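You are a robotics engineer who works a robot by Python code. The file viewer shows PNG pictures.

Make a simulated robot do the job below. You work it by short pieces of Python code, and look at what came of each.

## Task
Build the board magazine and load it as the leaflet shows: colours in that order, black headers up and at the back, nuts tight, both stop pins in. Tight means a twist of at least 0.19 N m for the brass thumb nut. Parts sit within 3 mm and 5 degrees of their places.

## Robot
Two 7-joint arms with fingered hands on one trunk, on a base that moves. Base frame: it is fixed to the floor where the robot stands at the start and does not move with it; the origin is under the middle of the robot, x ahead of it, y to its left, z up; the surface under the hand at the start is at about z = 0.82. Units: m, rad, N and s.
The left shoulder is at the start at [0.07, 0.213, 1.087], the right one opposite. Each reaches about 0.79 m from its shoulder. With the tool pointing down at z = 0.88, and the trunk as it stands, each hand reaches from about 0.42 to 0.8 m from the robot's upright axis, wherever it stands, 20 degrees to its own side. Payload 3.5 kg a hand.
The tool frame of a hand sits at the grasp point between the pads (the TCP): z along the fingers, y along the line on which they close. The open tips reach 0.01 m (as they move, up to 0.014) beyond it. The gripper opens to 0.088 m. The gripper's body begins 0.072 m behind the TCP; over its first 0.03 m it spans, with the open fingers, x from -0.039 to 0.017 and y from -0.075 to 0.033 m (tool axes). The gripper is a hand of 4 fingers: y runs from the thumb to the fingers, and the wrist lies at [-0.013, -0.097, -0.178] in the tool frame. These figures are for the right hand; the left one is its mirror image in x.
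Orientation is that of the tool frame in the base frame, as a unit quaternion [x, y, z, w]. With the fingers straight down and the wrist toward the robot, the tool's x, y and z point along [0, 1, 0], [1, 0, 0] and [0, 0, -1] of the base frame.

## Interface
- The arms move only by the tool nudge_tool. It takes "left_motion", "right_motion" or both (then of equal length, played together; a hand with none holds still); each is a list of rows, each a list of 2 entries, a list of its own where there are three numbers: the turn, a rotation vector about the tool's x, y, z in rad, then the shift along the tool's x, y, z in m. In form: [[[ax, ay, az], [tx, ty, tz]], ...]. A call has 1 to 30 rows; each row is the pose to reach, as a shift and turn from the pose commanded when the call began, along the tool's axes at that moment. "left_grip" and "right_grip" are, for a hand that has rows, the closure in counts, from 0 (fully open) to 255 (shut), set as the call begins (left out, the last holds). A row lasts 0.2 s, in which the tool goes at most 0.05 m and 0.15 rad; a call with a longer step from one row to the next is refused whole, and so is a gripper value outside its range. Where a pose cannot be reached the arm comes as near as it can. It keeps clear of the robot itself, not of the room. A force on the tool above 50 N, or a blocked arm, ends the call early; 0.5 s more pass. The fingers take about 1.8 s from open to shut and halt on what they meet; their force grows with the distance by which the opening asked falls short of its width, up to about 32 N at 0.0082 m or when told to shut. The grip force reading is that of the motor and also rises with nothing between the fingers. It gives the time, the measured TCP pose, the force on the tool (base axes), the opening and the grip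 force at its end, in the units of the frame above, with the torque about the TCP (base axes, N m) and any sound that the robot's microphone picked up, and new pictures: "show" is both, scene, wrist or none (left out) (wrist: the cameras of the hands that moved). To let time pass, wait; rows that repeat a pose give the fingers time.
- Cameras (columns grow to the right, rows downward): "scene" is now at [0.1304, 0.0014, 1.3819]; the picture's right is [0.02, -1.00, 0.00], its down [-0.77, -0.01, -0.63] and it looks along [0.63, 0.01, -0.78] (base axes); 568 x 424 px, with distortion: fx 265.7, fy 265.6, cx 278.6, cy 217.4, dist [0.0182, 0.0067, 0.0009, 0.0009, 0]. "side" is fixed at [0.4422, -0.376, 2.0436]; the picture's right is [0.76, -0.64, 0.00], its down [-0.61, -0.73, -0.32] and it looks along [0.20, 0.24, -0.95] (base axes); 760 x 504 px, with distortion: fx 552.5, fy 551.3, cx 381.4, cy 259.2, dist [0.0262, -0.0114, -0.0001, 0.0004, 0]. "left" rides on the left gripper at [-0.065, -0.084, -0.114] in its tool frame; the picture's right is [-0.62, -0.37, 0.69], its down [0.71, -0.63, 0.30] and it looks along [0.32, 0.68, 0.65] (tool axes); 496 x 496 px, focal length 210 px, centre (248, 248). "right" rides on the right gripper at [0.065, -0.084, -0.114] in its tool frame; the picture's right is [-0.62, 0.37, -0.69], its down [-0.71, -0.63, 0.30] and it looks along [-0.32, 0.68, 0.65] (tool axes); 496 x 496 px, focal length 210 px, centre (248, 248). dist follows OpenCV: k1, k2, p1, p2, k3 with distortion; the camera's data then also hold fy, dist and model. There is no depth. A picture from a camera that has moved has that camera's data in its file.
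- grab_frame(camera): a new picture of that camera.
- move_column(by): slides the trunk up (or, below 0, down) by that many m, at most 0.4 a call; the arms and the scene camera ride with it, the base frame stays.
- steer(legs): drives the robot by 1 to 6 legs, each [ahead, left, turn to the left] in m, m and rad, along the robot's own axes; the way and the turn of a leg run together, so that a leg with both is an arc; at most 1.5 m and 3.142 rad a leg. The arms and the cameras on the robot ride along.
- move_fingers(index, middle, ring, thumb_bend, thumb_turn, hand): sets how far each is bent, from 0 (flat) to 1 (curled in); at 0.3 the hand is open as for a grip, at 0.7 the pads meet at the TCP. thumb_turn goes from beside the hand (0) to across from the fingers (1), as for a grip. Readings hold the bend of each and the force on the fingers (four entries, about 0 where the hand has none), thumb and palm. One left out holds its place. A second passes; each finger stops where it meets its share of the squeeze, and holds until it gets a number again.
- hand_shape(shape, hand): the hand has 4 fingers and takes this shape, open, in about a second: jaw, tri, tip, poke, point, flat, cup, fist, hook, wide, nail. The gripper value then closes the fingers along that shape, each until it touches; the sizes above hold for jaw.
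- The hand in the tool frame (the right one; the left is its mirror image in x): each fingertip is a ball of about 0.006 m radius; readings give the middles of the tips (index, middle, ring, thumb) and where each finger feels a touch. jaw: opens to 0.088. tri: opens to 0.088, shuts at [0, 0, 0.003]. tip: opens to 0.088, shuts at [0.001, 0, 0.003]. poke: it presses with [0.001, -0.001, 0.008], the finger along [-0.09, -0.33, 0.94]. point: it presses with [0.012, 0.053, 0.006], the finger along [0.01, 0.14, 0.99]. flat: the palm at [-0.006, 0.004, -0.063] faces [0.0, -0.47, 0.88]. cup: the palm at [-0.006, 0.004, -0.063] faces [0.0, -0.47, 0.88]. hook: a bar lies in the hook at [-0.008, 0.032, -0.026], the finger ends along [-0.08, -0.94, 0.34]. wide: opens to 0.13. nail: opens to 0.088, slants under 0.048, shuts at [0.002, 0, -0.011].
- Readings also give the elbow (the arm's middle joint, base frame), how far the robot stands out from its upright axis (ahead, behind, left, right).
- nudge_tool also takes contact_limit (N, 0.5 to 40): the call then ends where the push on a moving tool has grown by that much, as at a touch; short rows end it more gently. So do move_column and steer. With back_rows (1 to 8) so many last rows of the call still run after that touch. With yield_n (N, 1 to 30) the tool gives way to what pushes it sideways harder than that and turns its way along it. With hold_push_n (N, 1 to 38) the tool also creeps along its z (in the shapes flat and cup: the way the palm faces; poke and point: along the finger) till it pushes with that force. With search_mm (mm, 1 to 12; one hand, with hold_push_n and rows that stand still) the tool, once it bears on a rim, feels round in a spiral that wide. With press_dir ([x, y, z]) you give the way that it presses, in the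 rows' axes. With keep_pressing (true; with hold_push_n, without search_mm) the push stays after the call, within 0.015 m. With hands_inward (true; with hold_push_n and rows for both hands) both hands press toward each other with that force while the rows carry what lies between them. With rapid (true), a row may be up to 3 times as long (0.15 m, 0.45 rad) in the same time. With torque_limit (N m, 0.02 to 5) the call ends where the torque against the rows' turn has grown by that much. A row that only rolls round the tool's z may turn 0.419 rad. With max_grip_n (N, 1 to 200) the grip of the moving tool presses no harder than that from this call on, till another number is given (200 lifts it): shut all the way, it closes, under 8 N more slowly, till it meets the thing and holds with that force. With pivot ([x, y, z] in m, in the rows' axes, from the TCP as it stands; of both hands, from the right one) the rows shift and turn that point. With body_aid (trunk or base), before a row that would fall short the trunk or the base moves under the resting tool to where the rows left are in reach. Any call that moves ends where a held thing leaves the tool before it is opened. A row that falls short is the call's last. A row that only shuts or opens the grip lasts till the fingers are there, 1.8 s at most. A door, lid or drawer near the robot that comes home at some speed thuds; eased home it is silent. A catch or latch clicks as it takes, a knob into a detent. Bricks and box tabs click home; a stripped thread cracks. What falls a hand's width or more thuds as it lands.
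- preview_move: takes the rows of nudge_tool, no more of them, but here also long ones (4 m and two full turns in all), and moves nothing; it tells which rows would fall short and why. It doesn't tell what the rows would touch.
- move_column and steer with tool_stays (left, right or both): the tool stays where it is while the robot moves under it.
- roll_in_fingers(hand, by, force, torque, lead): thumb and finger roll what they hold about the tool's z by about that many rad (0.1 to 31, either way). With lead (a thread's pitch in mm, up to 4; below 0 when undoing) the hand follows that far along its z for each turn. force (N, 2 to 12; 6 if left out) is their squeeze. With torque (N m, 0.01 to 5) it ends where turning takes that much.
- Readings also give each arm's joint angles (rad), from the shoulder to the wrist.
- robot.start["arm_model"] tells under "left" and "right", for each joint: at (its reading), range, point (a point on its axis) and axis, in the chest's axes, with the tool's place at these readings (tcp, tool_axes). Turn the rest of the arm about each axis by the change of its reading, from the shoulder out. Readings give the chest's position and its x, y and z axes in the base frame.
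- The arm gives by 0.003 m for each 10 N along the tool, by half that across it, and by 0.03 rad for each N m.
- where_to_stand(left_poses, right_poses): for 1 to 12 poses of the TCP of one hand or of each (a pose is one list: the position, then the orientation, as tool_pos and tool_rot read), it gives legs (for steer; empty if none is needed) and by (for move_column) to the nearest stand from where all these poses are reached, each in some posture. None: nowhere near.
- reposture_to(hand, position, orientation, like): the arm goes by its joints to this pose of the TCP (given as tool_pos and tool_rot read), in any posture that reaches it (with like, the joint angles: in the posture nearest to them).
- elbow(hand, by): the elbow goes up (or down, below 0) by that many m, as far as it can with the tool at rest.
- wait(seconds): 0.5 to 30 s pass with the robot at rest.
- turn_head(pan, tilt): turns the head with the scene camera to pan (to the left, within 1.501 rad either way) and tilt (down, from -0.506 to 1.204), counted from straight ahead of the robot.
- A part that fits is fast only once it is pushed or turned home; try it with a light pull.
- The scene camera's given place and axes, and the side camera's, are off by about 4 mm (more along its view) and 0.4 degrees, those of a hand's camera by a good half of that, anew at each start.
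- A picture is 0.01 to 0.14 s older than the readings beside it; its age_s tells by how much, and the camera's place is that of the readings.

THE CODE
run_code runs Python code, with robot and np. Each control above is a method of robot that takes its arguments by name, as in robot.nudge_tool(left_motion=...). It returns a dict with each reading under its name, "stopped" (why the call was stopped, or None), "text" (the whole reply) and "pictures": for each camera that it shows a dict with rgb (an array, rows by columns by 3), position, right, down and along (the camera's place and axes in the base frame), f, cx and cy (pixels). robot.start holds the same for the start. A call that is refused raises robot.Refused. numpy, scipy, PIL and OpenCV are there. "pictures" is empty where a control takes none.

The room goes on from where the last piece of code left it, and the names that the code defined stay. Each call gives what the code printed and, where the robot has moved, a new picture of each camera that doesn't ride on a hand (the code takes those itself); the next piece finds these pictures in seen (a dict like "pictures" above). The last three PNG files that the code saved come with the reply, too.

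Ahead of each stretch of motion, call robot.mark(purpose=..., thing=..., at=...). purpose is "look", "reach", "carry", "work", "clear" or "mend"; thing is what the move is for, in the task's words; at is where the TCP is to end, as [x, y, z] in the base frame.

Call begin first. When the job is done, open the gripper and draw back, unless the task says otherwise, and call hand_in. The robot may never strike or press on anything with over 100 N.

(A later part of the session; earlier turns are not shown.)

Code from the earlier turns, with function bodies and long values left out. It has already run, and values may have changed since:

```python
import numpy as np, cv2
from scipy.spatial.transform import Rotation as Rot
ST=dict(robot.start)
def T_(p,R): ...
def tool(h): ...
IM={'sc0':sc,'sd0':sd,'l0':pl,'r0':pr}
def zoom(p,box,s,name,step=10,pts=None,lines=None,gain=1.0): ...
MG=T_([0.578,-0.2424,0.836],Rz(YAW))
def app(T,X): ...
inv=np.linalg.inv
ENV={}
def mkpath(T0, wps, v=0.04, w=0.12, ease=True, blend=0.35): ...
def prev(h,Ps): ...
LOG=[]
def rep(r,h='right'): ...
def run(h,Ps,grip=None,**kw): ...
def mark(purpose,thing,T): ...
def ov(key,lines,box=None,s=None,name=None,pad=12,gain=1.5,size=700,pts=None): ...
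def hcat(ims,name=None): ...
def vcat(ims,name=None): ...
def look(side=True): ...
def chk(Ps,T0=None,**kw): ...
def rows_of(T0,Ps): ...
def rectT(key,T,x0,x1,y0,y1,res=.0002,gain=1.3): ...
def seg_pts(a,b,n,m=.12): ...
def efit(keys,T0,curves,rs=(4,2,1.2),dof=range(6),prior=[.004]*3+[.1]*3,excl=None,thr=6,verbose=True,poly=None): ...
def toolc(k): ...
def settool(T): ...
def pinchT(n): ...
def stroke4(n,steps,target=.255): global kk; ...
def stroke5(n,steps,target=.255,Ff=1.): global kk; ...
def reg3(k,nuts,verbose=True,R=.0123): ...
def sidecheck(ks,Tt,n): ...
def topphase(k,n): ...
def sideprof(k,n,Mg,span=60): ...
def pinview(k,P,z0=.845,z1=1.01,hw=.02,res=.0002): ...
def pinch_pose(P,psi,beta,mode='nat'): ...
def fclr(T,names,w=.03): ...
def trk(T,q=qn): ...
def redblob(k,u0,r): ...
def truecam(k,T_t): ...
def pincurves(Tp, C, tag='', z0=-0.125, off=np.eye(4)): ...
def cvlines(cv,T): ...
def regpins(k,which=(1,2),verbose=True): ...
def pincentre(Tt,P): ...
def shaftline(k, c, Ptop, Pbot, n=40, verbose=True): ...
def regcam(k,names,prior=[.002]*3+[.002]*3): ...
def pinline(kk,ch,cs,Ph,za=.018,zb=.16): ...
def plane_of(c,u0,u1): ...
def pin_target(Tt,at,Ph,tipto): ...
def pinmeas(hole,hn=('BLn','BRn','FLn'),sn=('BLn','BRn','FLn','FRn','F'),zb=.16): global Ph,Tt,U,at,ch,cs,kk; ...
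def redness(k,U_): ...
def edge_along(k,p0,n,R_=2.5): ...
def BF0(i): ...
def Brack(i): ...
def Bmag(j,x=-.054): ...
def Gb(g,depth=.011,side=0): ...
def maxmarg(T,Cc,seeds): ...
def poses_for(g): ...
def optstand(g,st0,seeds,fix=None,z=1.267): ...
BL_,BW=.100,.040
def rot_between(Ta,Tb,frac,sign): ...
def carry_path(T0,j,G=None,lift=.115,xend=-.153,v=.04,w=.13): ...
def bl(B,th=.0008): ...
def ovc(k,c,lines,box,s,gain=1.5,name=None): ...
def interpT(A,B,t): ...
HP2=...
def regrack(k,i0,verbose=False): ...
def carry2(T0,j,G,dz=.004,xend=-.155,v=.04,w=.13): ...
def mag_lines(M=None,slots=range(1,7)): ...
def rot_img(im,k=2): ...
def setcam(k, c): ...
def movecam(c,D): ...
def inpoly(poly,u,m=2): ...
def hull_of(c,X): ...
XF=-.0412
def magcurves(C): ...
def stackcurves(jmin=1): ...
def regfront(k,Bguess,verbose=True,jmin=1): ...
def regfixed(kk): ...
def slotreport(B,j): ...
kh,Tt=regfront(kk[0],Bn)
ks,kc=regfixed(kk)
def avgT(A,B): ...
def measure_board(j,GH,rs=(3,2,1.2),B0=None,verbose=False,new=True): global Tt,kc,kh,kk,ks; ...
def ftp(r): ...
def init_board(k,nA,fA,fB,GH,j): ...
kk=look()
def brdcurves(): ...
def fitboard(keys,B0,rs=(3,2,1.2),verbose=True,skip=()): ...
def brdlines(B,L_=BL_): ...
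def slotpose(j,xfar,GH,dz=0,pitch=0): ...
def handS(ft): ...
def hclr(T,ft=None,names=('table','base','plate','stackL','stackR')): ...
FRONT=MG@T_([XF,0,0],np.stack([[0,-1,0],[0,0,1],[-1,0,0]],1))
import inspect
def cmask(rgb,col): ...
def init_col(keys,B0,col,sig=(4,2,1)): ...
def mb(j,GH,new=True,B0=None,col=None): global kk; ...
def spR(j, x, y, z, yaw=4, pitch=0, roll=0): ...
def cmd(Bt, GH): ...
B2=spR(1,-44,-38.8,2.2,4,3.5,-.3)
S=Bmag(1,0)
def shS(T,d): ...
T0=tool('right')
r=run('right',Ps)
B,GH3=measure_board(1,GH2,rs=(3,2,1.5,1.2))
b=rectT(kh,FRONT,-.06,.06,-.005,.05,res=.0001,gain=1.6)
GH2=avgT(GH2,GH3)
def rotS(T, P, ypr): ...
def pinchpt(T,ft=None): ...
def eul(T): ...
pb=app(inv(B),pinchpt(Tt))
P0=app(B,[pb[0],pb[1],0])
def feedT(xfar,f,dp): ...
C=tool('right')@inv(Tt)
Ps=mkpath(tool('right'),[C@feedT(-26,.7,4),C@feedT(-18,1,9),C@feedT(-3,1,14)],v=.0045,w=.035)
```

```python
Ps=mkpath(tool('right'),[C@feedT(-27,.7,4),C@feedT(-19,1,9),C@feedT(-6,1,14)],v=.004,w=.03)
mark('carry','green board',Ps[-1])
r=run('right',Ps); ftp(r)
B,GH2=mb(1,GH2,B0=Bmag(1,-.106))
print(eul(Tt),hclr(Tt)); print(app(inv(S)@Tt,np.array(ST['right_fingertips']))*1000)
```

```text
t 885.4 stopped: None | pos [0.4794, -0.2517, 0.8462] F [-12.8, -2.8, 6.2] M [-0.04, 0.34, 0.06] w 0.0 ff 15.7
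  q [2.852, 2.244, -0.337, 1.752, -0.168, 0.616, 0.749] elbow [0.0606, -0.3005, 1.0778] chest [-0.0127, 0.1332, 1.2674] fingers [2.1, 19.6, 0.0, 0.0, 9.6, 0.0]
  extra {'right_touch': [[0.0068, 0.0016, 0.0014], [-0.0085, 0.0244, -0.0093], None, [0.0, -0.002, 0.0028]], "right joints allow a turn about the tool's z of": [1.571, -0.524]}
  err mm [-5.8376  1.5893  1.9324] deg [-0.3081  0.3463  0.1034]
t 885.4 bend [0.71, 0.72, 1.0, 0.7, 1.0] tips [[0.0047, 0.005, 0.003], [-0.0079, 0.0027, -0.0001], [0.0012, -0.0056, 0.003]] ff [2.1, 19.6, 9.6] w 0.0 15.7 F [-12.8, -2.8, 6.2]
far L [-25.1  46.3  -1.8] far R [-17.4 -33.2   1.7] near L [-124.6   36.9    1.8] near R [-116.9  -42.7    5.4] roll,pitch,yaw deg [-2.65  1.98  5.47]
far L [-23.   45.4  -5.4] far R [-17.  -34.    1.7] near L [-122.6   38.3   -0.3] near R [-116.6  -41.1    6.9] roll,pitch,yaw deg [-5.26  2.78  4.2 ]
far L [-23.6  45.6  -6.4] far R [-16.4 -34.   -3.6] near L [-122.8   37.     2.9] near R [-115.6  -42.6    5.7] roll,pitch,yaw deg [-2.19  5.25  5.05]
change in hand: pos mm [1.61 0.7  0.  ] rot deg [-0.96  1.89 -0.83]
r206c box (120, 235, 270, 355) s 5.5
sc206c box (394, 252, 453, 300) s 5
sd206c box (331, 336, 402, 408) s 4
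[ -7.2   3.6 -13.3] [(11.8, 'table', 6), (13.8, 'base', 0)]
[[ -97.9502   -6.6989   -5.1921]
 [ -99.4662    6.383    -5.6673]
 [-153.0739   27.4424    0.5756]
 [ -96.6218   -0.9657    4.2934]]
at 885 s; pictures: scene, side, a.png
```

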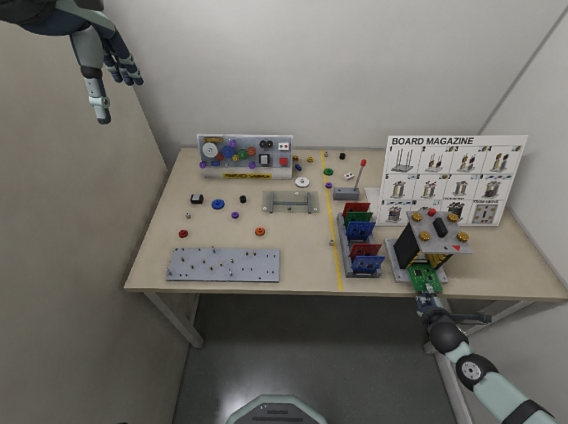

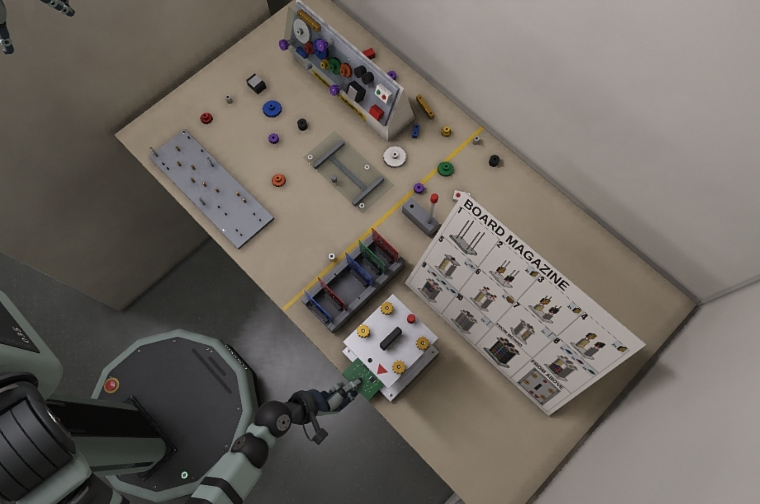

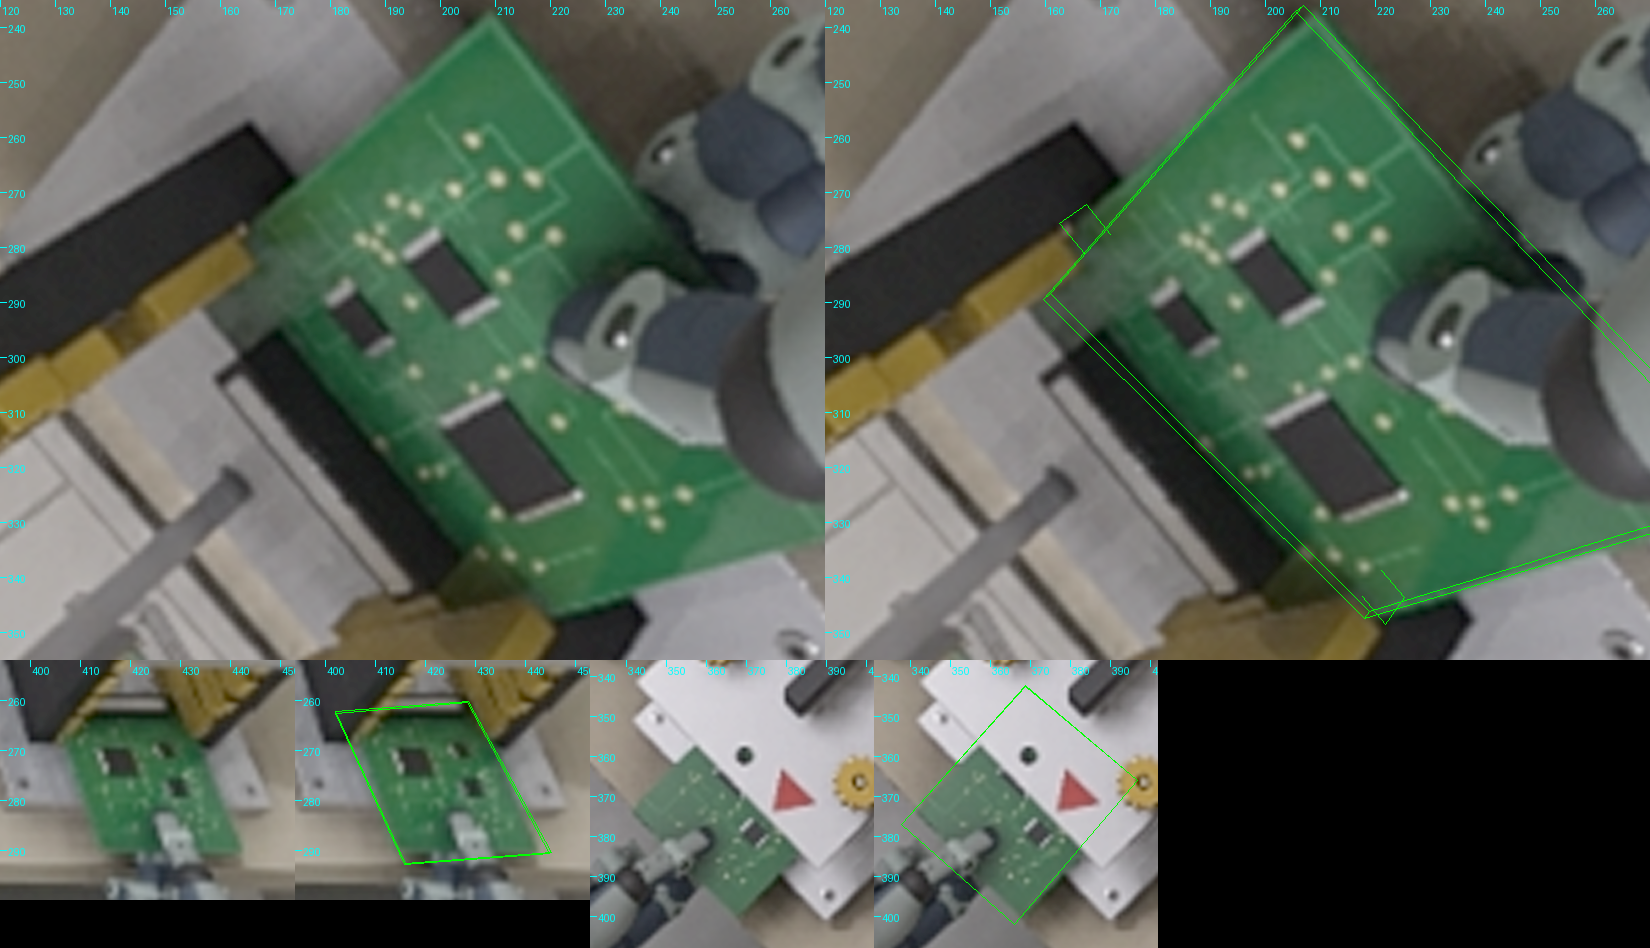

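```python
TOUCH=[(Tt.copy(),dict(ST))]
print(app(inv(S)@Tt,np.array(ST['right_touch'][1]))*1000, ENV['table'])
r0=kk[0]
mark('mend','green board',shS(tool('right'),[-1,0,0]))
r=rep(robot.nudge_tool(right_motion=[[[0,0,0],list(tool('right')[:3,:3].T@MG[:3,:3]@np.array([-.003,0,0]))],[[0,0,0],list(tool('right')[:3,:3].T@MG[:3,:3]@np.array([-.0065,0,0]))]])); ftp(r)
kk=look()
Tc=toolc(kk[0])
a=rectT(kk[0],Tc@T_([.005,0,0],np.array([[0,0,1],[0,-1,0],[1,0,0]])),-.1,.03,-.07,.05,res=.0002,gain=1.6)
b=zoom(IM[kk[0]],(215,215,335,335),6,None,gain=1.6); hcat([a,b],'a.png')
zoom(IM[kk[1]],(290,350,390,440),9,'b.png',gain=1.5)
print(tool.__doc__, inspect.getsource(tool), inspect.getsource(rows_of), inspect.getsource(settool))
```

```text
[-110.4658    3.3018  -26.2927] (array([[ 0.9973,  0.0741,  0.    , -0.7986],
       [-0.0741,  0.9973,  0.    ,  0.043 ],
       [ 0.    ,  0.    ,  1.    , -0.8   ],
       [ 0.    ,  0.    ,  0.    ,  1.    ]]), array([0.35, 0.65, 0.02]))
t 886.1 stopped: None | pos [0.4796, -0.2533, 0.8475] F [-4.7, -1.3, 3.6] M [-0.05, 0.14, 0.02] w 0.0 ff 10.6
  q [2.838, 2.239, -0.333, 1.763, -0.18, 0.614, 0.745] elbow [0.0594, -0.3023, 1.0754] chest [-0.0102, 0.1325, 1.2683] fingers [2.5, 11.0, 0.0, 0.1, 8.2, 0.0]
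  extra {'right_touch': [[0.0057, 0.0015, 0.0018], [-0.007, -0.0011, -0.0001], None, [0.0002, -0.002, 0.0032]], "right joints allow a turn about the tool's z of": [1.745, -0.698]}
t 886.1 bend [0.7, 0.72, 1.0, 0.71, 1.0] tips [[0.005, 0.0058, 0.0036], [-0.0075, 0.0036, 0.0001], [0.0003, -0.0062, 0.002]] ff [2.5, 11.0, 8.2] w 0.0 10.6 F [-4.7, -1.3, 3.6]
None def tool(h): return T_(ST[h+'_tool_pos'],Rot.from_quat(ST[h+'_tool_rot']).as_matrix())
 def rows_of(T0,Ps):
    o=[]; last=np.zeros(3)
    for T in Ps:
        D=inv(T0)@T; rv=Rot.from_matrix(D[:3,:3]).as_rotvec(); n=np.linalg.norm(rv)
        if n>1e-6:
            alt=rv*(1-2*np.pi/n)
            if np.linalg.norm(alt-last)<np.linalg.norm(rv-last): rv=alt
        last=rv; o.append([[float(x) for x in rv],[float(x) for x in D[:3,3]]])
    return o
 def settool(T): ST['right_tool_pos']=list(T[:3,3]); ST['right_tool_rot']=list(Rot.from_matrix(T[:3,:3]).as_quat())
at 886 s; pictures: scene, side, a.png, b.png
```

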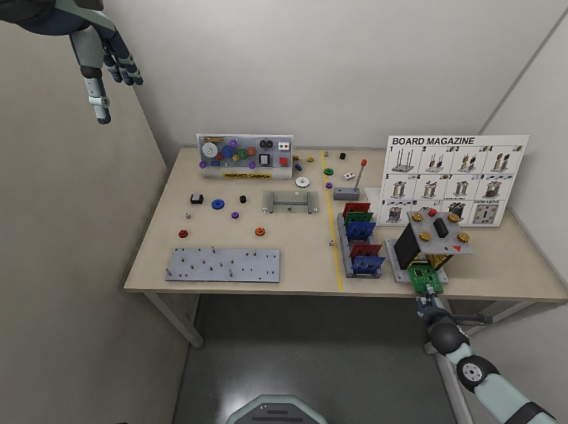

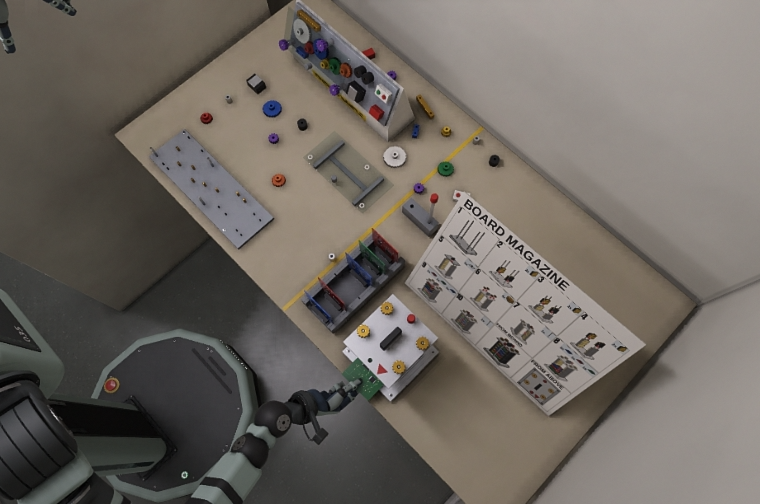

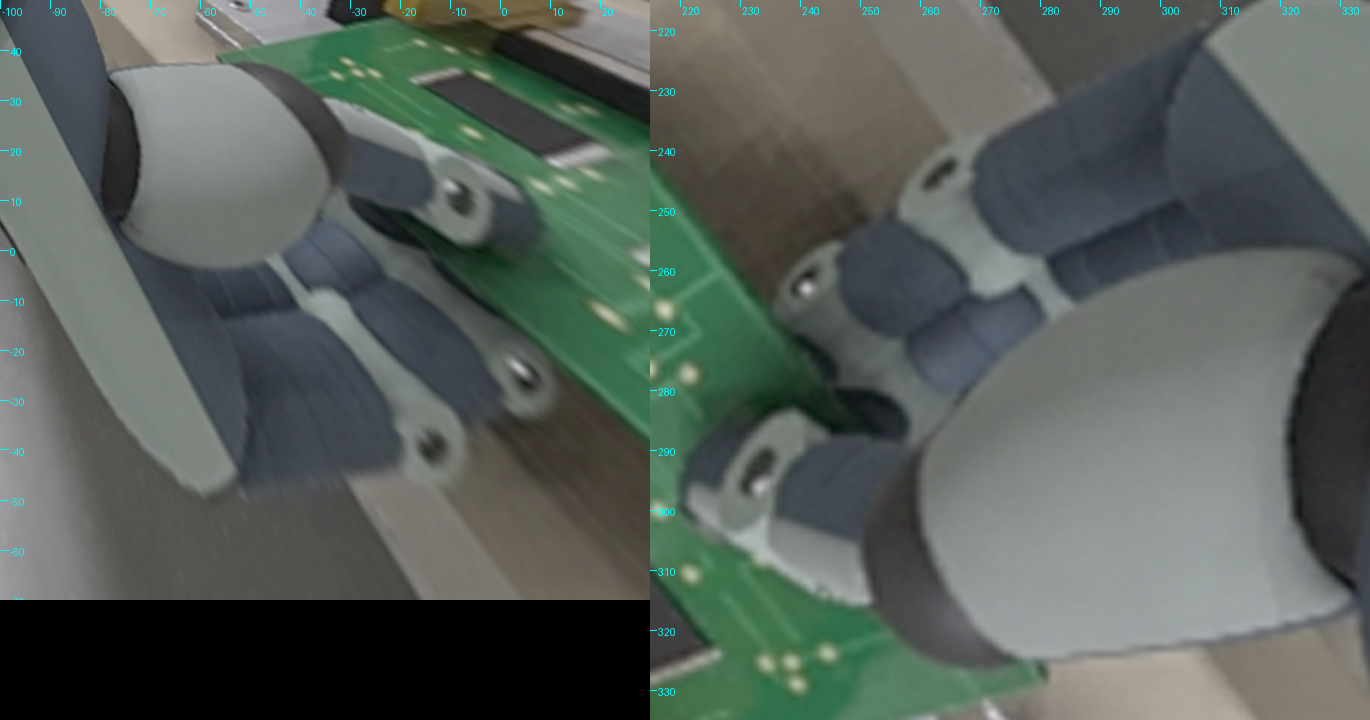

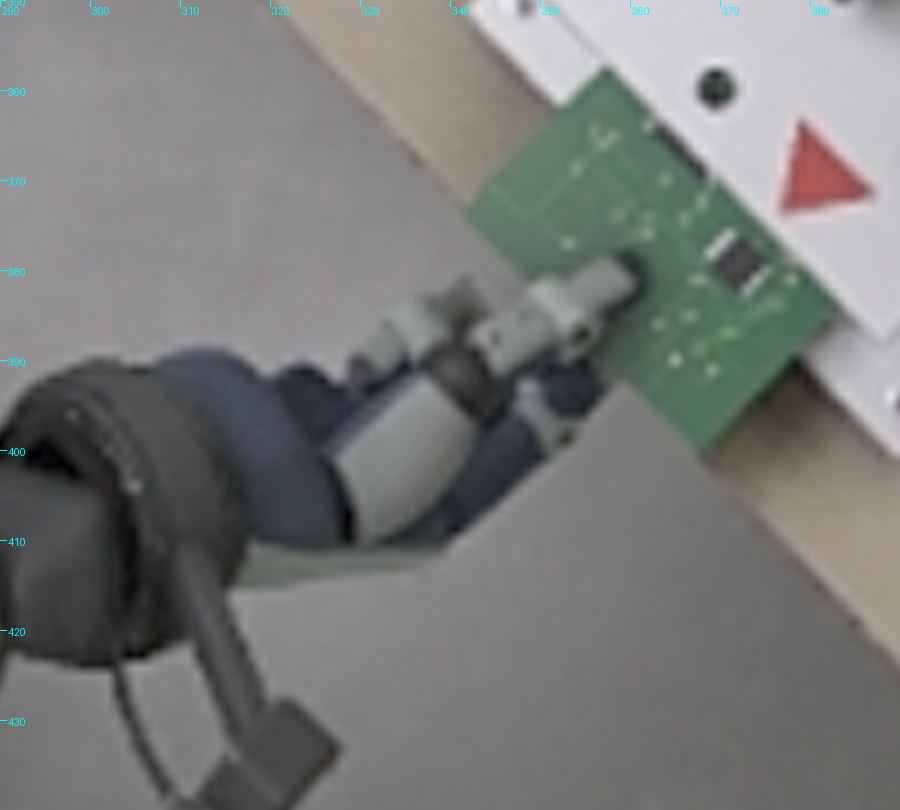

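```python
def handS(ft):
    S=[]
    for i,p in enumerate(ft[:2]):
        o=np.clip((p[1]-.004)/.046,0,1); b=.002*i
        dip=[p[0]*1.05,p[1]+(.012+b)*(1-o)+.003*o,-.013*(1-o)-.018*o]; pip=[p[0]*1.1,(.030+b)*(1-o)+.052*o,-.030*(1-o)-.045*o]; mcp=[p[0]*1.1,.026,-.07]
        pts=[(np.array(p),.0062),(np.array(dip),.0085),(np.array(pip),.0095),(np.array(mcp),.012)]
        for (a,ra),(c,rc) in zip(pts[:-1],pts[1:]):
            for t in(0,.33,.67): S.append([*(a+(c-a)*t),ra+(rc-ra)*t])
        S.append([*mcp,.012])
    p=ft[3]; S+=[[p[0],p[1],p[2],.0072],[p[0],p[1]-.004,-.009,.0095],[0,p[1]*.75-.010,-.019,.010],[0,p[1]/2-.0155,-.028,.011],[-.001,p[1]/4-.022,-.040,.015],[-.002,-.028,-.052,.018],[-.004,-.04,-.075,.022],[-.008,-.05,-.10,.03]]
    S+=[[-.021,-.005,-.048,.006],[-.023,0,-.033,.0075],[-.025,.017,-.035,.009],[-.027,.026,-.042,.010],[-.028,.022,-.055,.01],[-.026,.012,-.078,.013],[-.022,-.02,-.09,.017]]
    return np.array(S)
print(hclr(TOUCH[0][0],TOUCH[0][1]['right_fingertips']))
def slotfit(j,x0,verbose=False,keys=None,new=False):
    # board lying in the slot: hidden edges are left out
    global kk,kh,ks,kc,Tt
    if new: kk=look()
    B0=Bmag(j,x0); kh,Tt=regfront(kk[0],B0,verbose,jmin=j); ks,kc=regfixed(kk); t=.0008
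    L=min(BL_,XF-x0-.003)
    cv={'near':seg_pts([0,-BW,-t],[0,-.014,-t],8,.1),'nearL':seg_pts([0,.02,-t],[0,BW,-t],4,.1),'sideA':seg_pts([0,-BW,-t],[L,-BW,-t],12,.05),'sideB':seg_pts([0,BW,t],[L,BW,t],12,.05),'hN':seg_pts([.0836,-.025,t],[.0836,.025,t],16,.05),
        'oA':seg_pts([0,-BW,0],[L*.6,-BW,0],8,.05),'oB':seg_pts([0,BW,0],[L*.6,BW,0],8,.05),'oN':(np.vstack([seg_pts([0,s*BW,0],[0,s*.02,0],4,.15)[0] for s in(1,-1)]),np.tile([0,1.,0],(8,1)))}
    ks_=[kh,kc]+([ks] if x0<-.09 else []); ex={k:(['oA','oB','oN'] if k[0]=='r' else ['near','nearL','sideA','sideB','hN']) for k in ks_}
    B=efit(ks_,B0,cv,rs=(4,2.5,1.5,1.2),prior=[.004,.001,.001,.01,.02,.02],excl=ex,poly=HP2,verbose=verbose); slotreport(B,j)
    a=ov(kh,brdlines(B)[:6],pad=10,size=640); b=hcat([ov(kc,brdlines(B)[:6],pad=8,size=330),ov(ks,brdlines(B)[:6],pad=6,size=330)]); vcat([a,b],'a.png'); return B
B=slotfit(1,-.113,True); print(eul(Tt),hclr(Tt)); print(app(inv(S)@Tt,np.array(ST['right_fingertips']))*1000)
P0=pinchpt(Tt)
for dp in(0,8,14,18): print(dp,hclr(rotS(Tt,P0,[0,dp,0])))
```

```text
[(1.9, 'table', 13), (13.8, 'base', 0)]
r207 {'ps+1': (13, 0.07, 0.11), 'ps-1': (15, 0.01, 0.04), 'outL': (13, 0.02, 0.17), 'midL': (15, -0.09, 0.09), 'loL': (12, -0.09, 0.18), 'hiL': (5, -0.45, 0.45), 'outR': (16, -0.7, 0.7), 'midR': (13, 0.16, 0.16), 'inR': (8, 0.19, 0.19), 'loR': (12, -0.09, 0.1), 'hiR': (5, -0.19, 0.36)}
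sd [0.17 0.06 0.06 0.96 5.26 1.07]
pos mm [-0.41 -1.    0.1 ] rot deg [ 0.2  -0.77  0.33]
r207c {'near': (7, -0.09, 0.09), 'sideA': (9, -0.0, 0.41), 'sideB': (6, -0.07, 0.22), 'hN': (16, 0.01, 0.1)}
sc207c {'oA': (8, 0.22, 0.22), 'oB': (8, 0.09, 0.19), 'oN': (7, 0.2, 0.2)}
sd207c {'oA': (6, -0.04, 0.1), 'oB': (8, -0.07, 0.12), 'oN': (8, 0.05, 0.07)}
sd [0.29 0.18 0.39 5.56 3.67 5.32]
far L [-13.3  42.    0.2] far R [-10.6 -37.9  -0.7] near L [-113.2   38.6    1.1] near R [-110.5  -41.3    0.2] roll,pitch,yaw deg [0.64 0.5  1.95]
r207c box (144, 226, 291, 360) s 4
sc207c box (395, 250, 451, 298) s 5
sd207c box (334, 333, 406, 406) s 4
[ -7.1   3.8 -13.4] [(2.3, 'table', 13), (13.7, 'base', 0)]
[[ -97.6759   -7.0076   -4.9096]
 [ -99.6252    6.0019   -5.4495]
 [-153.3129   27.6184    1.7098]
 [ -97.6551    0.4134    5.7477]]
0 [(2.3, 'table', 13), (13.7, 'base', 0)]
8 [(5.5, 'table', 13), (14.4, 'base', 0)]
14 [(8.0, 'table', 13), (14.9, 'base', 0)]
18 [(9.7, 'table', 13), (15.2, 'base', 0)]
at 886 s; pictures: a.png
```

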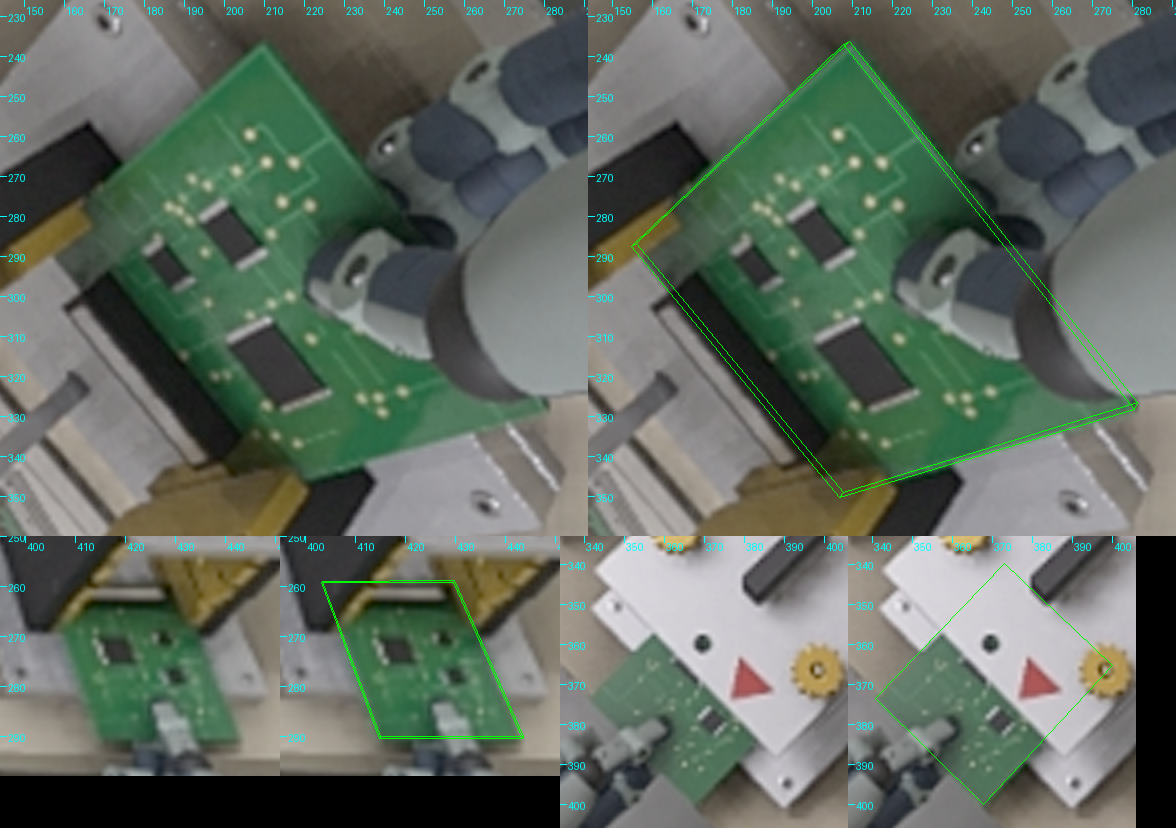

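```python
_src=inspect.getsource(handS).replace('(.012+b)*(1-o)','(.0135+b)*(1-o)').replace('-.013*(1-o)','-.0112*(1-o)').replace('(.030+b)','(.032+b)'); exec(_src)
print(hclr(TOUCH[0][0],TOUCH[0][1]['right_fingertips']))
C=tool('right')@inv(Tt); T1=shS(rotS(Tt,P0,[2,14,0]),[-.5,1,0]); print(hclr(T1))
Ps=mkpath(tool('right'),[C@T1],v=.004,w=.06); prev('right',Ps)
mark('mend','green board',Ps[-1])
r=run('right',Ps); ftp(r); print(r['right_touch'])
B=slotfit(1,-.112,new=True); print(eul(Tt),hclr(Tt)); print(app(inv(S)@Tt,np.array(ST['right_fingertips']))*1000)
```

```text
[(-0.1, 'table', 13), (13.8, 'base', 0)]
[(6.1, 'table', 13), (15.1, 'base', 0)]
every row is in reach
t 887.8 stopped: None | pos [0.4789, -0.2531, 0.845] F [0.0, 1.2, 0.0] M [-0.03, 0.01, -0.01] w 0.0 ff 7.3
  q [2.925, 2.171, -0.234, 1.805, 0.335, 0.785, 0.997] elbow [0.0827, -0.3149, 1.0937] chest [-0.0099, 0.1326, 1.2678] fingers [3.4, 3.9, 0.0, 0.0, 7.6, 0.1]
  extra {'right_touch': [[0.0061, 0.0044, 0.0025], [-0.0061, 0.0008, 0.0], None, [0.0003, 0.0, 0.0037]], "right joints allow a turn about the tool's z of": [2.269, -0.349]}
  err mm [-0.0793 -0.6793 -3.0019] deg [ 0.0938 -0.2184 -0.0153]
t 887.8 bend [0.69, 0.71, 1.0, 0.71, 1.0] tips [[0.0053, 0.0085, 0.0034], [-0.0071, 0.0048, 0.0002], [0.0005, -0.0038, 0.001]] ff [3.4, 3.9, 7.6] w 0.0 7.3 F [0.0, 1.2, 0.0]
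[[0.0061, 0.0044, 0.0025], [-0.0061, 0.0008, 0.0], None, [0.0003, 0.0, 0.0037]]
far L [-14.4  40.5  -1.5] far R [-12.6 -39.5  -1.5] near L [-114.3   38.3   -4. ] near R [-112.5  -41.7   -4. ] roll,pitch,yaw deg [ 0.01 -1.43  1.28]
r208c box (122, 222, 292, 375) s 3
sc208c box (395, 251, 451, 299) s 5
sd208c box (334, 334, 406, 407) s 4
[ -5.2  17.5 -14.2] [(3.0, 'table', 13), (14.9, 'base', 0)]
[[-100.1739   -7.7868  -10.561 ]
 [-101.9261    5.3607   -9.2339]
 [-152.8493   25.6486   11.6513]
 [ -98.5586   -0.097     0.3177]]
at 888 s; pictures: scene, side, a.png
```

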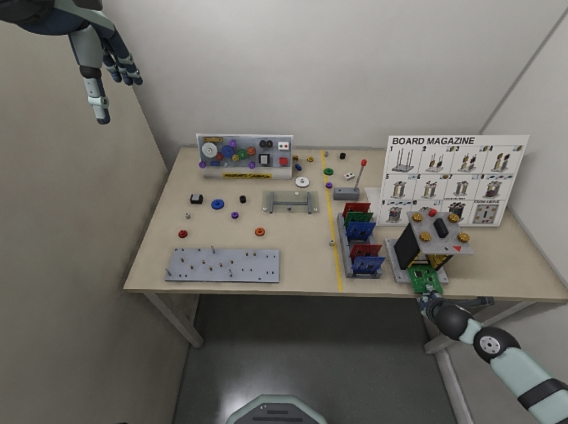

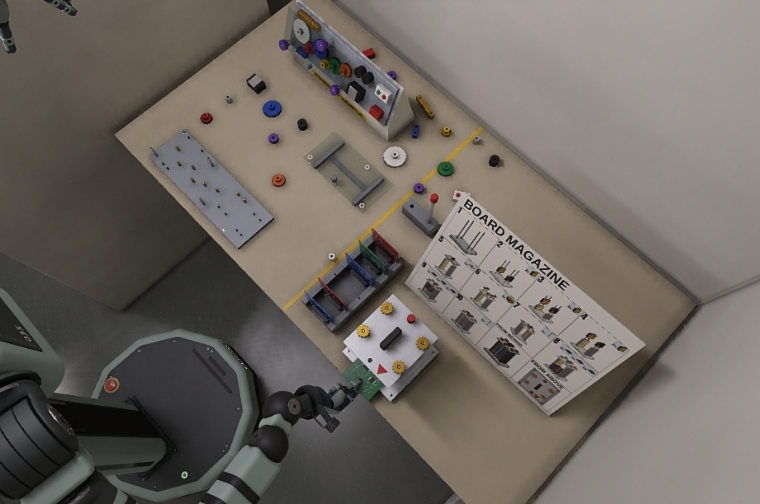

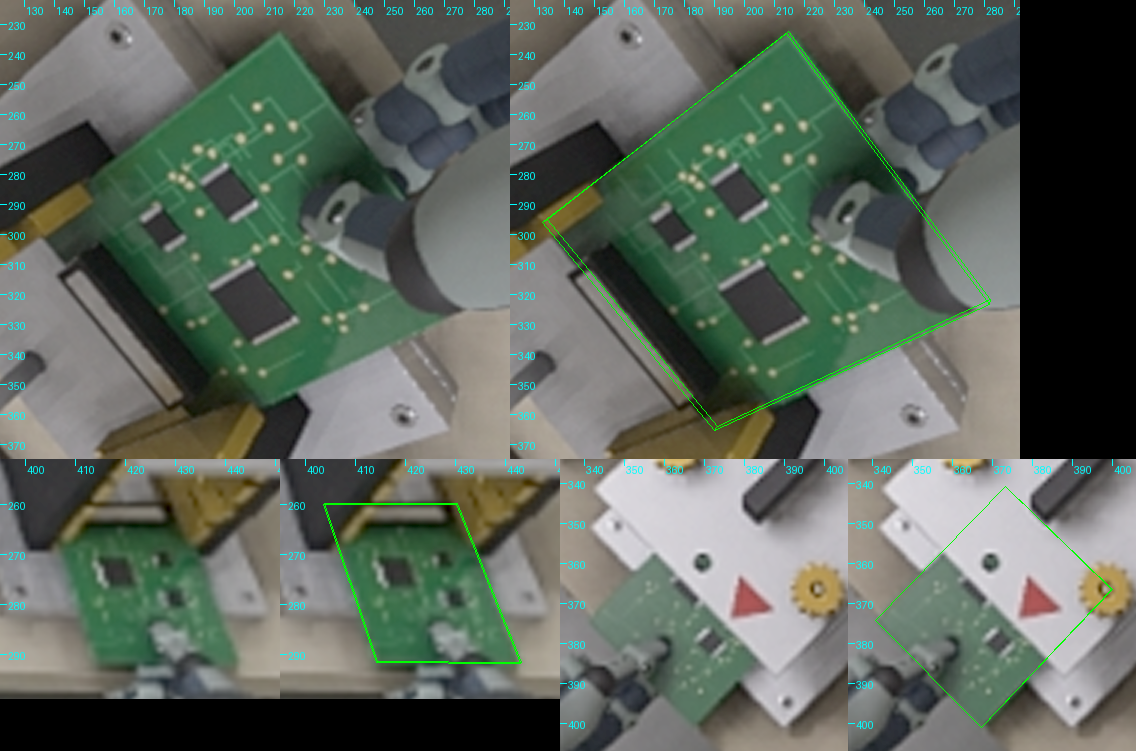

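```python
def ftw(w):
    o=w/.088; zz=.003+.004*4*o*(1-o); return np.array([[.005,.0058+w/2*.985,zz],[-.009,.006+w/2,zz],[-.0211,-.0032,-.0562],[0,-.0065-w/2*.99,zz]])
for w in(.006,.008,.010,.012): print(w,hclr(Tt,ftw(w)),hclr(shS(Tt,[-2,0,0]),ftw(w)),(app(inv(S)@Tt,ftw(w))*1000).round(1)[[0,1,3]].tolist())
FO=np.array([[.005,.049,.002],[-.009,.05,.003],[-.0211,-.0032,-.0562],[0,-.05,.001]])
RB=(Bmag(1,0)@Gb(0,.012,0))[:3,:3]
def pushT(j,xedge,ypr=(0,12,0),ft=FO,dz=0,dy=0):
    # tool pose with the index and middle tips touching a near edge at xedge
    R=MG[:3,:3]@Rot.from_euler('ZYX',ypr,degrees=True).as_matrix()@MG[:3,:3].T@RB
    return T_(app(Bmag(j,0),[xedge-.0062,dy,dz])-R@((ft[0]+ft[1])/2),R)
for ypr in((0,12,0),(0,12,4),(0,12,-4),(-4,12,-4),(4,12,-4)):
    T=pushT(1,-.054,ypr); print(ypr,eul(T),hclr(T,FO),(app(inv(S)@T,FO)*1000).round(1)[[0,1,3]].tolist())
print(ENV.keys())
```

```text
0.006 [(0.8, 'table', 12), (14.3, 'base', 10)] [(1.7, 'table', 12), (16.3, 'base', 10)] [[-99.7, -7.6, -11.1], [-99.6, 5.9, -14.7], [-93.9, 1.4, 4.5]]
0.008 [(0.2, 'table', 12), (14.3, 'base', 10)] [(1.2, 'table', 12), (16.3, 'base', 10)] [[-99.7, -7.9, -12.1], [-99.6, 5.6, -15.7], [-93.3, 1.6, 5.3]]
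0.01 [(-0.4, 'table', 12), (14.3, 'base', 10)] [(0.8, 'table', 12), (16.3, 'base', 10)] [[-99.7, -8.1, -13.0], [-99.7, 5.4, -16.7], [-92.7, 1.8, 6.2]]
0.012 [(-0.9, 'table', 12), (14.4, 'base', 10)] [(0.4, 'table', 12), (16.4, 'base', 10)] [[-99.8, -8.4, -14.0], [-99.7, 5.1, -17.7], [-92.2, 2.0, 7.0]]
(0, 12, 0) [ 0. 12. -0.] [(4.4, 'base', 13), (18.9, 'plate', 21)] [[-60.6, -7.0, 0.6], [-59.8, 7.0, -0.6], [-41.0, -2.0, 97.6]]
(0, 12, 4) [-0.  12.   3.9] [(4.6, 'base', 3), (18.0, 'stackR', 21)] [[-60.7, -7.0, 0.1], [-59.7, 7.0, -0.1], [-41.1, -8.9, 97.3]]
(0, 12, -4) [-0.  12.  -3.9] [(3.9, 'base', 13), (19.0, 'plate', 21)] [[-60.5, -6.9, 1.1], [-59.9, 6.9, -1.1], [-41.0, 4.9, 97.5]]
(-4, 12, -4) [-4.  12.  -3.9] [(3.9, 'base', 13), (19.0, 'plate', 21)] [[-61.0, -6.9, 1.1], [-59.4, 6.9, -1.1], [-40.7, 3.6, 97.5]]
(4, 12, -4) [ 4.  12.  -3.9] [(4.0, 'base', 13), (19.0, 'plate', 21)] [[-60.0, -7.0, 1.1], [-60.4, 7.0, -1.1], [-41.4, 6.3, 97.5]]
dict_keys(['table', 'wallB', 'wallR', 'wallL', 'rack', 'brd1', 'brd2', 'brd4', 'brd5', 'brd6', 'pinblk', 'pin2', 'leaflet', 'leafstand', 'sample', 'gearplate', 'base', 'rodFL', 'rodBL', 'rodFR', 'rodBR', 'stackR', 'stackL', 'plate', 'handle', 'nutBL', 'nutFL', 'nutBR', 'nutFR', 'pinB', 'pinBs'])
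at 888 s; pictures: none, as the robot has not moved
```

```python
C=tool('right')@inv(Tt)
Pa=[C@shS(Tt,d) for d in([-1.5,0,0],[-3,0,0],[-7,0,-.1],[-13,0,-.3],[-19,0,-.5],[-24,0,-.5])]
Tb=pushT(1,-.120,(0,14,2),dz=-.0035); Tc=pushT(1,-.053,(0,14,2),dz=-.0003)
Pb=mkpath(Pa[-1],[C@Tb],v=.008,w=.06); Pc=mkpath(Pb[-1],[C@Tc],v=.02,w=.06)
print(len(Pb),(Tb[:3,3]-Tt[:3,3])*1000); prev('right',Pa+Pb+Pc); chk(Pa+Pb+Pc,nofing=True)
for i,T in enumerate(Pb):
    for lag in(0,1.5):
        w=min(.088,.011+.0098*(i+1+lag)); T_i=inv(C)@T; print(i,round(w,3),hclr(T_i,ftw(w)),(app(inv(S)@T_i,ftw(w))*1000).round(1)[[0,1]].tolist())
```

```text
8 [-15.6927  -4.5045  48.0442]
right hand would fall short: row 18, 19 (row 18: joint 1 at its end (1 is at the shoulder); short by 0.013 m and 0.0 rad; another posture of the arm reaches the last pose; with body_aid the robot looks for a place from which the rows are in reach)
57 rows; ik err 0.0436; margin 0.00; q [2.96 2.37 0.26 1.69 0.9  0.56 1.08] elbow [ 0.079 -0.286  1.059] 
   [(0.04, 'plate', 'hand', 56), (0.051, 'table', 'hand', 0), (0.052, 'stackR', 'hand', 56), (0.06, 'base', 'hand', 56), (0.06, 'stackL', 'hand', 56), (0.062, 'rodFR', 'hand', 56)]
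0 0.021 [(10.4, 'table', 10), (35.6, 'base', 20)] [[-123.5, -9.4, -15.7], [-123.5, 4.2, -19.2]]
0 0.036 [(9.2, 'table', 10), (37.5, 'base', 20)] [[-124.8, -11.0, -22.7], [-124.8, 2.5, -26.3]]
1 0.031 [(11.0, 'table', 10), (37.7, 'base', 10)] [[-123.1, -10.2, -14.5], [-123.0, 3.5, -17.6]]
1 0.045 [(9.5, 'table', 10), (39.6, 'base', 10)] [[-124.9, -11.5, -21.4], [-124.9, 2.2, -24.6]]
2 0.04 [(12.6, 'table', 10), (37.3, 'base', 10)] [[-122.7, -10.5, -12.2], [-122.7, 3.3, -14.7]]
2 0.055 [(10.5, 'table', 10), (39.7, 'base', 10)] [[-125.0, -11.5, -19.0], [-125.0, 2.3, -21.6]]
3 0.05 [(14.7, 'table', 10), (37.2, 'base', 10)] [[-122.6, -10.4, -9.8], [-122.5, 3.5, -11.8]]
3 0.065 [(12.3, 'table', 10), (40.1, 'base', 10)] [[-125.4, -11.0, -16.5], [-125.4, 2.8, -18.6]]
4 0.06 [(17.2, 'table', 10), (37.5, 'base', 10)] [[-122.7, -9.8, -7.3], [-122.7, 4.1, -8.8]]
4 0.075 [(14.6, 'table', 10), (40.7, 'base', 0)] [[-126.0, -10.2, -13.9], [-126.0, 3.7, -15.5]]
5 0.07 [(20.1, 'table', 10), (38.3, 'base', 10)] [[-123.1, -8.9, -4.7], [-123.2, 5.1, -5.7]]
5 0.084 [(17.4, 'table', 10), (41.7, 'base', 0)] [[-126.9, -9.0, -11.2], [-127.0, 5.0, -12.3]]
6 0.08 [(22.4, 'table', 10), (39.6, 'base', 10)] [[-124.1, -7.8, -3.0], [-124.2, 6.2, -3.6]]
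6 0.088 [(20.7, 'table', 10), (41.5, 'base', 10)] [[-126.5, -7.7, -6.7], [-126.6, 6.3, -7.3]]
7 0.088 [(23.0, 'table', 10), (41.2, 'base', 10)] [[-125.7, -7.0, -3.5], [-125.8, 7.0, -3.9]]
7 0.088 [(23.0, 'table', 10), (41.2, 'base', 10)] [[-125.7, -7.0, -3.5], [-125.8, 7.0, -3.9]]
at 888 s; pictures: scene, side
```

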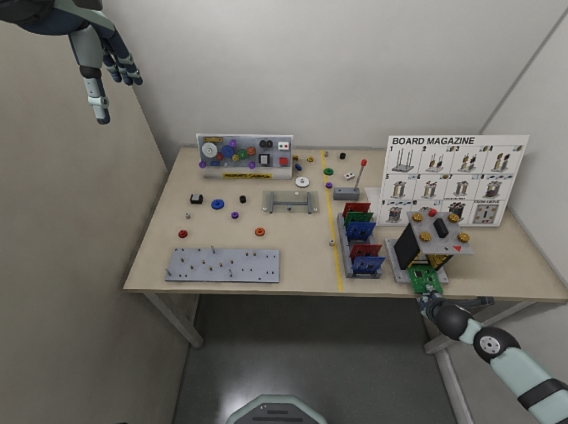

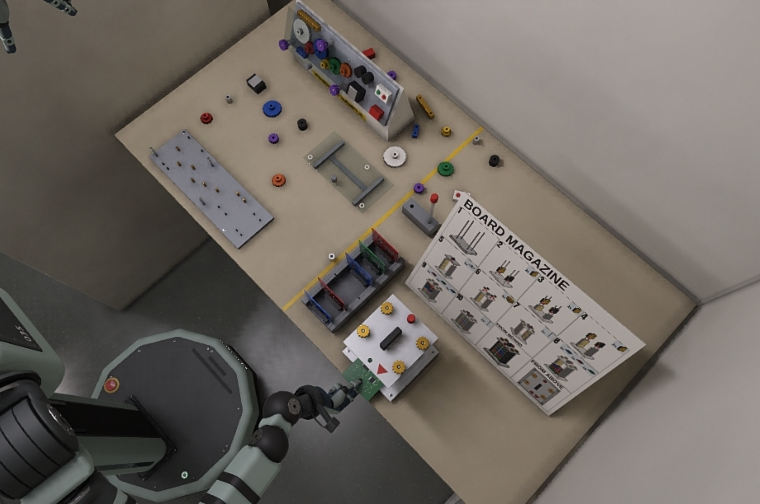

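```python
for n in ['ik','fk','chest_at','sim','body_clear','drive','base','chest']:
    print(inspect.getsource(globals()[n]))
am=robot.start['arm_model']['right']; print([ (j['range']) for j in am['joints']] if isinstance(am,dict) and 'joints' in am else am)
print(max(l[2][2,3] for l in LOG),min(l[2][2,3] for l in LOG)); print({k:ST[k] for k in ST if not k.startswith('right') and not k.startswith('left') and k!='text'})
```

```text
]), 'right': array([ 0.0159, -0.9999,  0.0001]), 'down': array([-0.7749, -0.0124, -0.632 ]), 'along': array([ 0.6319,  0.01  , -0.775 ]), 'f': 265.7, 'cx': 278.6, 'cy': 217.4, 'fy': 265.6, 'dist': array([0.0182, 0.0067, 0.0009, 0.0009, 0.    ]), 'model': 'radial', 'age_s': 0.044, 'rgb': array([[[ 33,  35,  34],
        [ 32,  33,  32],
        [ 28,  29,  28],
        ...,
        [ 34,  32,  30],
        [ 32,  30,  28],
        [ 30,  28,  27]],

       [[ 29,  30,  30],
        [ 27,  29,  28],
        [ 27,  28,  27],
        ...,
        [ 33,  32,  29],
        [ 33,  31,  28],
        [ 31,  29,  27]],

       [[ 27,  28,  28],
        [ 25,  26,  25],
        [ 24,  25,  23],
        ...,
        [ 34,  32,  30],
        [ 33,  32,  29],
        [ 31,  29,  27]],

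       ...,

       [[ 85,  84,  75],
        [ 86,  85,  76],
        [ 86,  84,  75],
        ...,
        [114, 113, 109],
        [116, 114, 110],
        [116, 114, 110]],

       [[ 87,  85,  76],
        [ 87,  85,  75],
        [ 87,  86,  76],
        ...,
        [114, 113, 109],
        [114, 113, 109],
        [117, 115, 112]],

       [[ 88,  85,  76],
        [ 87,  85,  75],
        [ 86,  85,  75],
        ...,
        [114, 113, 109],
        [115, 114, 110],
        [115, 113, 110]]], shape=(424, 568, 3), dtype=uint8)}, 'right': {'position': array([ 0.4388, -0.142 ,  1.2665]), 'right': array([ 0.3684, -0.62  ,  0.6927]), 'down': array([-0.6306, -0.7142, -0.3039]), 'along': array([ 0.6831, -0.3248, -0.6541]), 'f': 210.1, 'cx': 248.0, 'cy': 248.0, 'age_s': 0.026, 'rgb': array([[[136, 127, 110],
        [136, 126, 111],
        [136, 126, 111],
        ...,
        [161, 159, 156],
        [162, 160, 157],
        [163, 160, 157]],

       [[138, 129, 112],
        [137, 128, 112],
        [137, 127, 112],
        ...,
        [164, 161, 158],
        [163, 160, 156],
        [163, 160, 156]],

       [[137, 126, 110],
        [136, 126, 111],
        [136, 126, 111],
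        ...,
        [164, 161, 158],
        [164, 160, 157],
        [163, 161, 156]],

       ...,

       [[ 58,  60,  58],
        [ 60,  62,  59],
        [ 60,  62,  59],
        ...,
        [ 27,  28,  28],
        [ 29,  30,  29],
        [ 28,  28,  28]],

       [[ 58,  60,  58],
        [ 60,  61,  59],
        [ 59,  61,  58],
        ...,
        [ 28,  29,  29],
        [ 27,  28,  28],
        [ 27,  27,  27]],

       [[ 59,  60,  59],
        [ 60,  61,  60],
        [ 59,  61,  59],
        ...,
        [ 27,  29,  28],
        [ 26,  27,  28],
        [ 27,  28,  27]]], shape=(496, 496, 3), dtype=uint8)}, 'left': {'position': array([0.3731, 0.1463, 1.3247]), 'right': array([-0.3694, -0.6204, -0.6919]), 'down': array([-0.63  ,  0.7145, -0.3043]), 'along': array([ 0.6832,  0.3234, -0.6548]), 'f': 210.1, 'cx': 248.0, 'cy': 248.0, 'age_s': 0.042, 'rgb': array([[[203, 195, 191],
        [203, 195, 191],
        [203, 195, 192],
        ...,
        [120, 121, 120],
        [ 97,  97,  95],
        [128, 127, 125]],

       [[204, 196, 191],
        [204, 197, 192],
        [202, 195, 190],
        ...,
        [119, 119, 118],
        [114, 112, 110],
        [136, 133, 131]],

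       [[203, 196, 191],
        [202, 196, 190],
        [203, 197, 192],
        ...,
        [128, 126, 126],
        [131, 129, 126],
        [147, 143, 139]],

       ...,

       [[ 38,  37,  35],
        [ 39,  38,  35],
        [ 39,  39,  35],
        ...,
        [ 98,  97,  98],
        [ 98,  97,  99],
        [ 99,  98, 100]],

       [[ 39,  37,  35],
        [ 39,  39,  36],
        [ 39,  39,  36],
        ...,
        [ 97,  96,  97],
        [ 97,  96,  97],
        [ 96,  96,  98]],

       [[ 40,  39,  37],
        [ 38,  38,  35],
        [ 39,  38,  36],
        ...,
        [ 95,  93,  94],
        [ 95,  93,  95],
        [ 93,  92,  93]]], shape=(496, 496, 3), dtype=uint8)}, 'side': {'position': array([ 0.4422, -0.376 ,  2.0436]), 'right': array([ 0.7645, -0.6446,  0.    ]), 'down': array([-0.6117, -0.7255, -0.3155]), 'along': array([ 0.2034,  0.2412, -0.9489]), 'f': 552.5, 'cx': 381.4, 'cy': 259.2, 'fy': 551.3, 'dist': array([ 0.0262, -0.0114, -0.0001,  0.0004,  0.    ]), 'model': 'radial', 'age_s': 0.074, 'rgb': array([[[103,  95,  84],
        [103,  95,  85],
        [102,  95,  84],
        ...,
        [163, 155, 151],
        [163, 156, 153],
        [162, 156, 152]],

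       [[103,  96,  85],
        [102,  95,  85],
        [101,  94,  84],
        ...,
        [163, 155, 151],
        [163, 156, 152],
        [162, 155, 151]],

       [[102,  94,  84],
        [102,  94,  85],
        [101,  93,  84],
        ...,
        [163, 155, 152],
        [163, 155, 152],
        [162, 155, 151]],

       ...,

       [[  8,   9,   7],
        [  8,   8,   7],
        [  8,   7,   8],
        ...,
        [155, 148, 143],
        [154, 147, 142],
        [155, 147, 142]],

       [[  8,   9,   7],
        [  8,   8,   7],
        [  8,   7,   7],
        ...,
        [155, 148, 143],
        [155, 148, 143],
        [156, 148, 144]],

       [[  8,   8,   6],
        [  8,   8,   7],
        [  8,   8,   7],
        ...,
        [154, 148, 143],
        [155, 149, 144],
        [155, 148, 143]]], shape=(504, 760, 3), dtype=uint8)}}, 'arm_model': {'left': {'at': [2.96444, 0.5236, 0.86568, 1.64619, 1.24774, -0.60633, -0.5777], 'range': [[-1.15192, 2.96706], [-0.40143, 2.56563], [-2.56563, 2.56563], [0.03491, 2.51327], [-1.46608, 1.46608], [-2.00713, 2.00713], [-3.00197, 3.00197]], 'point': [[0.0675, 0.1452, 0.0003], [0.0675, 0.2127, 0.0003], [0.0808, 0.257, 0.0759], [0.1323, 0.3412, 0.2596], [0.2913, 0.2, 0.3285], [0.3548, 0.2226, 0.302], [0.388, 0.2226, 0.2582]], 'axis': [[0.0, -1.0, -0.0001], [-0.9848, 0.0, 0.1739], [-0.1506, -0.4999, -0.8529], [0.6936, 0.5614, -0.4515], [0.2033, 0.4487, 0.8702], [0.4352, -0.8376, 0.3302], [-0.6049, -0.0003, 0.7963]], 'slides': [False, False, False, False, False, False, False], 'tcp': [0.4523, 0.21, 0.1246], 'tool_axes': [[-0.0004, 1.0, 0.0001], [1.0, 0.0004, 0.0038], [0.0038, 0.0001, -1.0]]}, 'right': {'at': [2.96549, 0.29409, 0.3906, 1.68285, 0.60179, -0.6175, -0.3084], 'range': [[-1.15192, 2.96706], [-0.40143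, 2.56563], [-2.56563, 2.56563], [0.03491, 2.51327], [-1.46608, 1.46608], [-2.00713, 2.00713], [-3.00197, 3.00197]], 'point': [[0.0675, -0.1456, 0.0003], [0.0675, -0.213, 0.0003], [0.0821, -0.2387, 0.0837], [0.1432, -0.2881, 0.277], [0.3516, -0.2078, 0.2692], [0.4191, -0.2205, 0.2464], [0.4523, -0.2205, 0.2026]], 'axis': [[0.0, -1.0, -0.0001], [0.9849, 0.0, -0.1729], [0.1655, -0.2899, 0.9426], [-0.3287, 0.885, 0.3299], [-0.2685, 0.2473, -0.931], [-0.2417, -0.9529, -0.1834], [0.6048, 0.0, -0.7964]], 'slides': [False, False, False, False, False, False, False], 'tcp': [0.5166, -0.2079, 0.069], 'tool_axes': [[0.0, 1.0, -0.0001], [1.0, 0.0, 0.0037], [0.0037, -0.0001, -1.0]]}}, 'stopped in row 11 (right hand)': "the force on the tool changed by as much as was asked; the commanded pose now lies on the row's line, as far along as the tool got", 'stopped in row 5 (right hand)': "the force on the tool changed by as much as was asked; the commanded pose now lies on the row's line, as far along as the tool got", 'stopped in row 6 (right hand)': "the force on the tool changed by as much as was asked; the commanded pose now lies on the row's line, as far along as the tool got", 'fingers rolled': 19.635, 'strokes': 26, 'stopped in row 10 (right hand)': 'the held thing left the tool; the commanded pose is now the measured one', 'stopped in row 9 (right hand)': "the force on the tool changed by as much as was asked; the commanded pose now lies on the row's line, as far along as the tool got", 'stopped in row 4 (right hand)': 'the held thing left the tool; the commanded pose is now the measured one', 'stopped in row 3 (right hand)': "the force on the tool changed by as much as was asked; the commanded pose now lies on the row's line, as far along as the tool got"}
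at 888 s; pictures: none, as the robot has not moved
```

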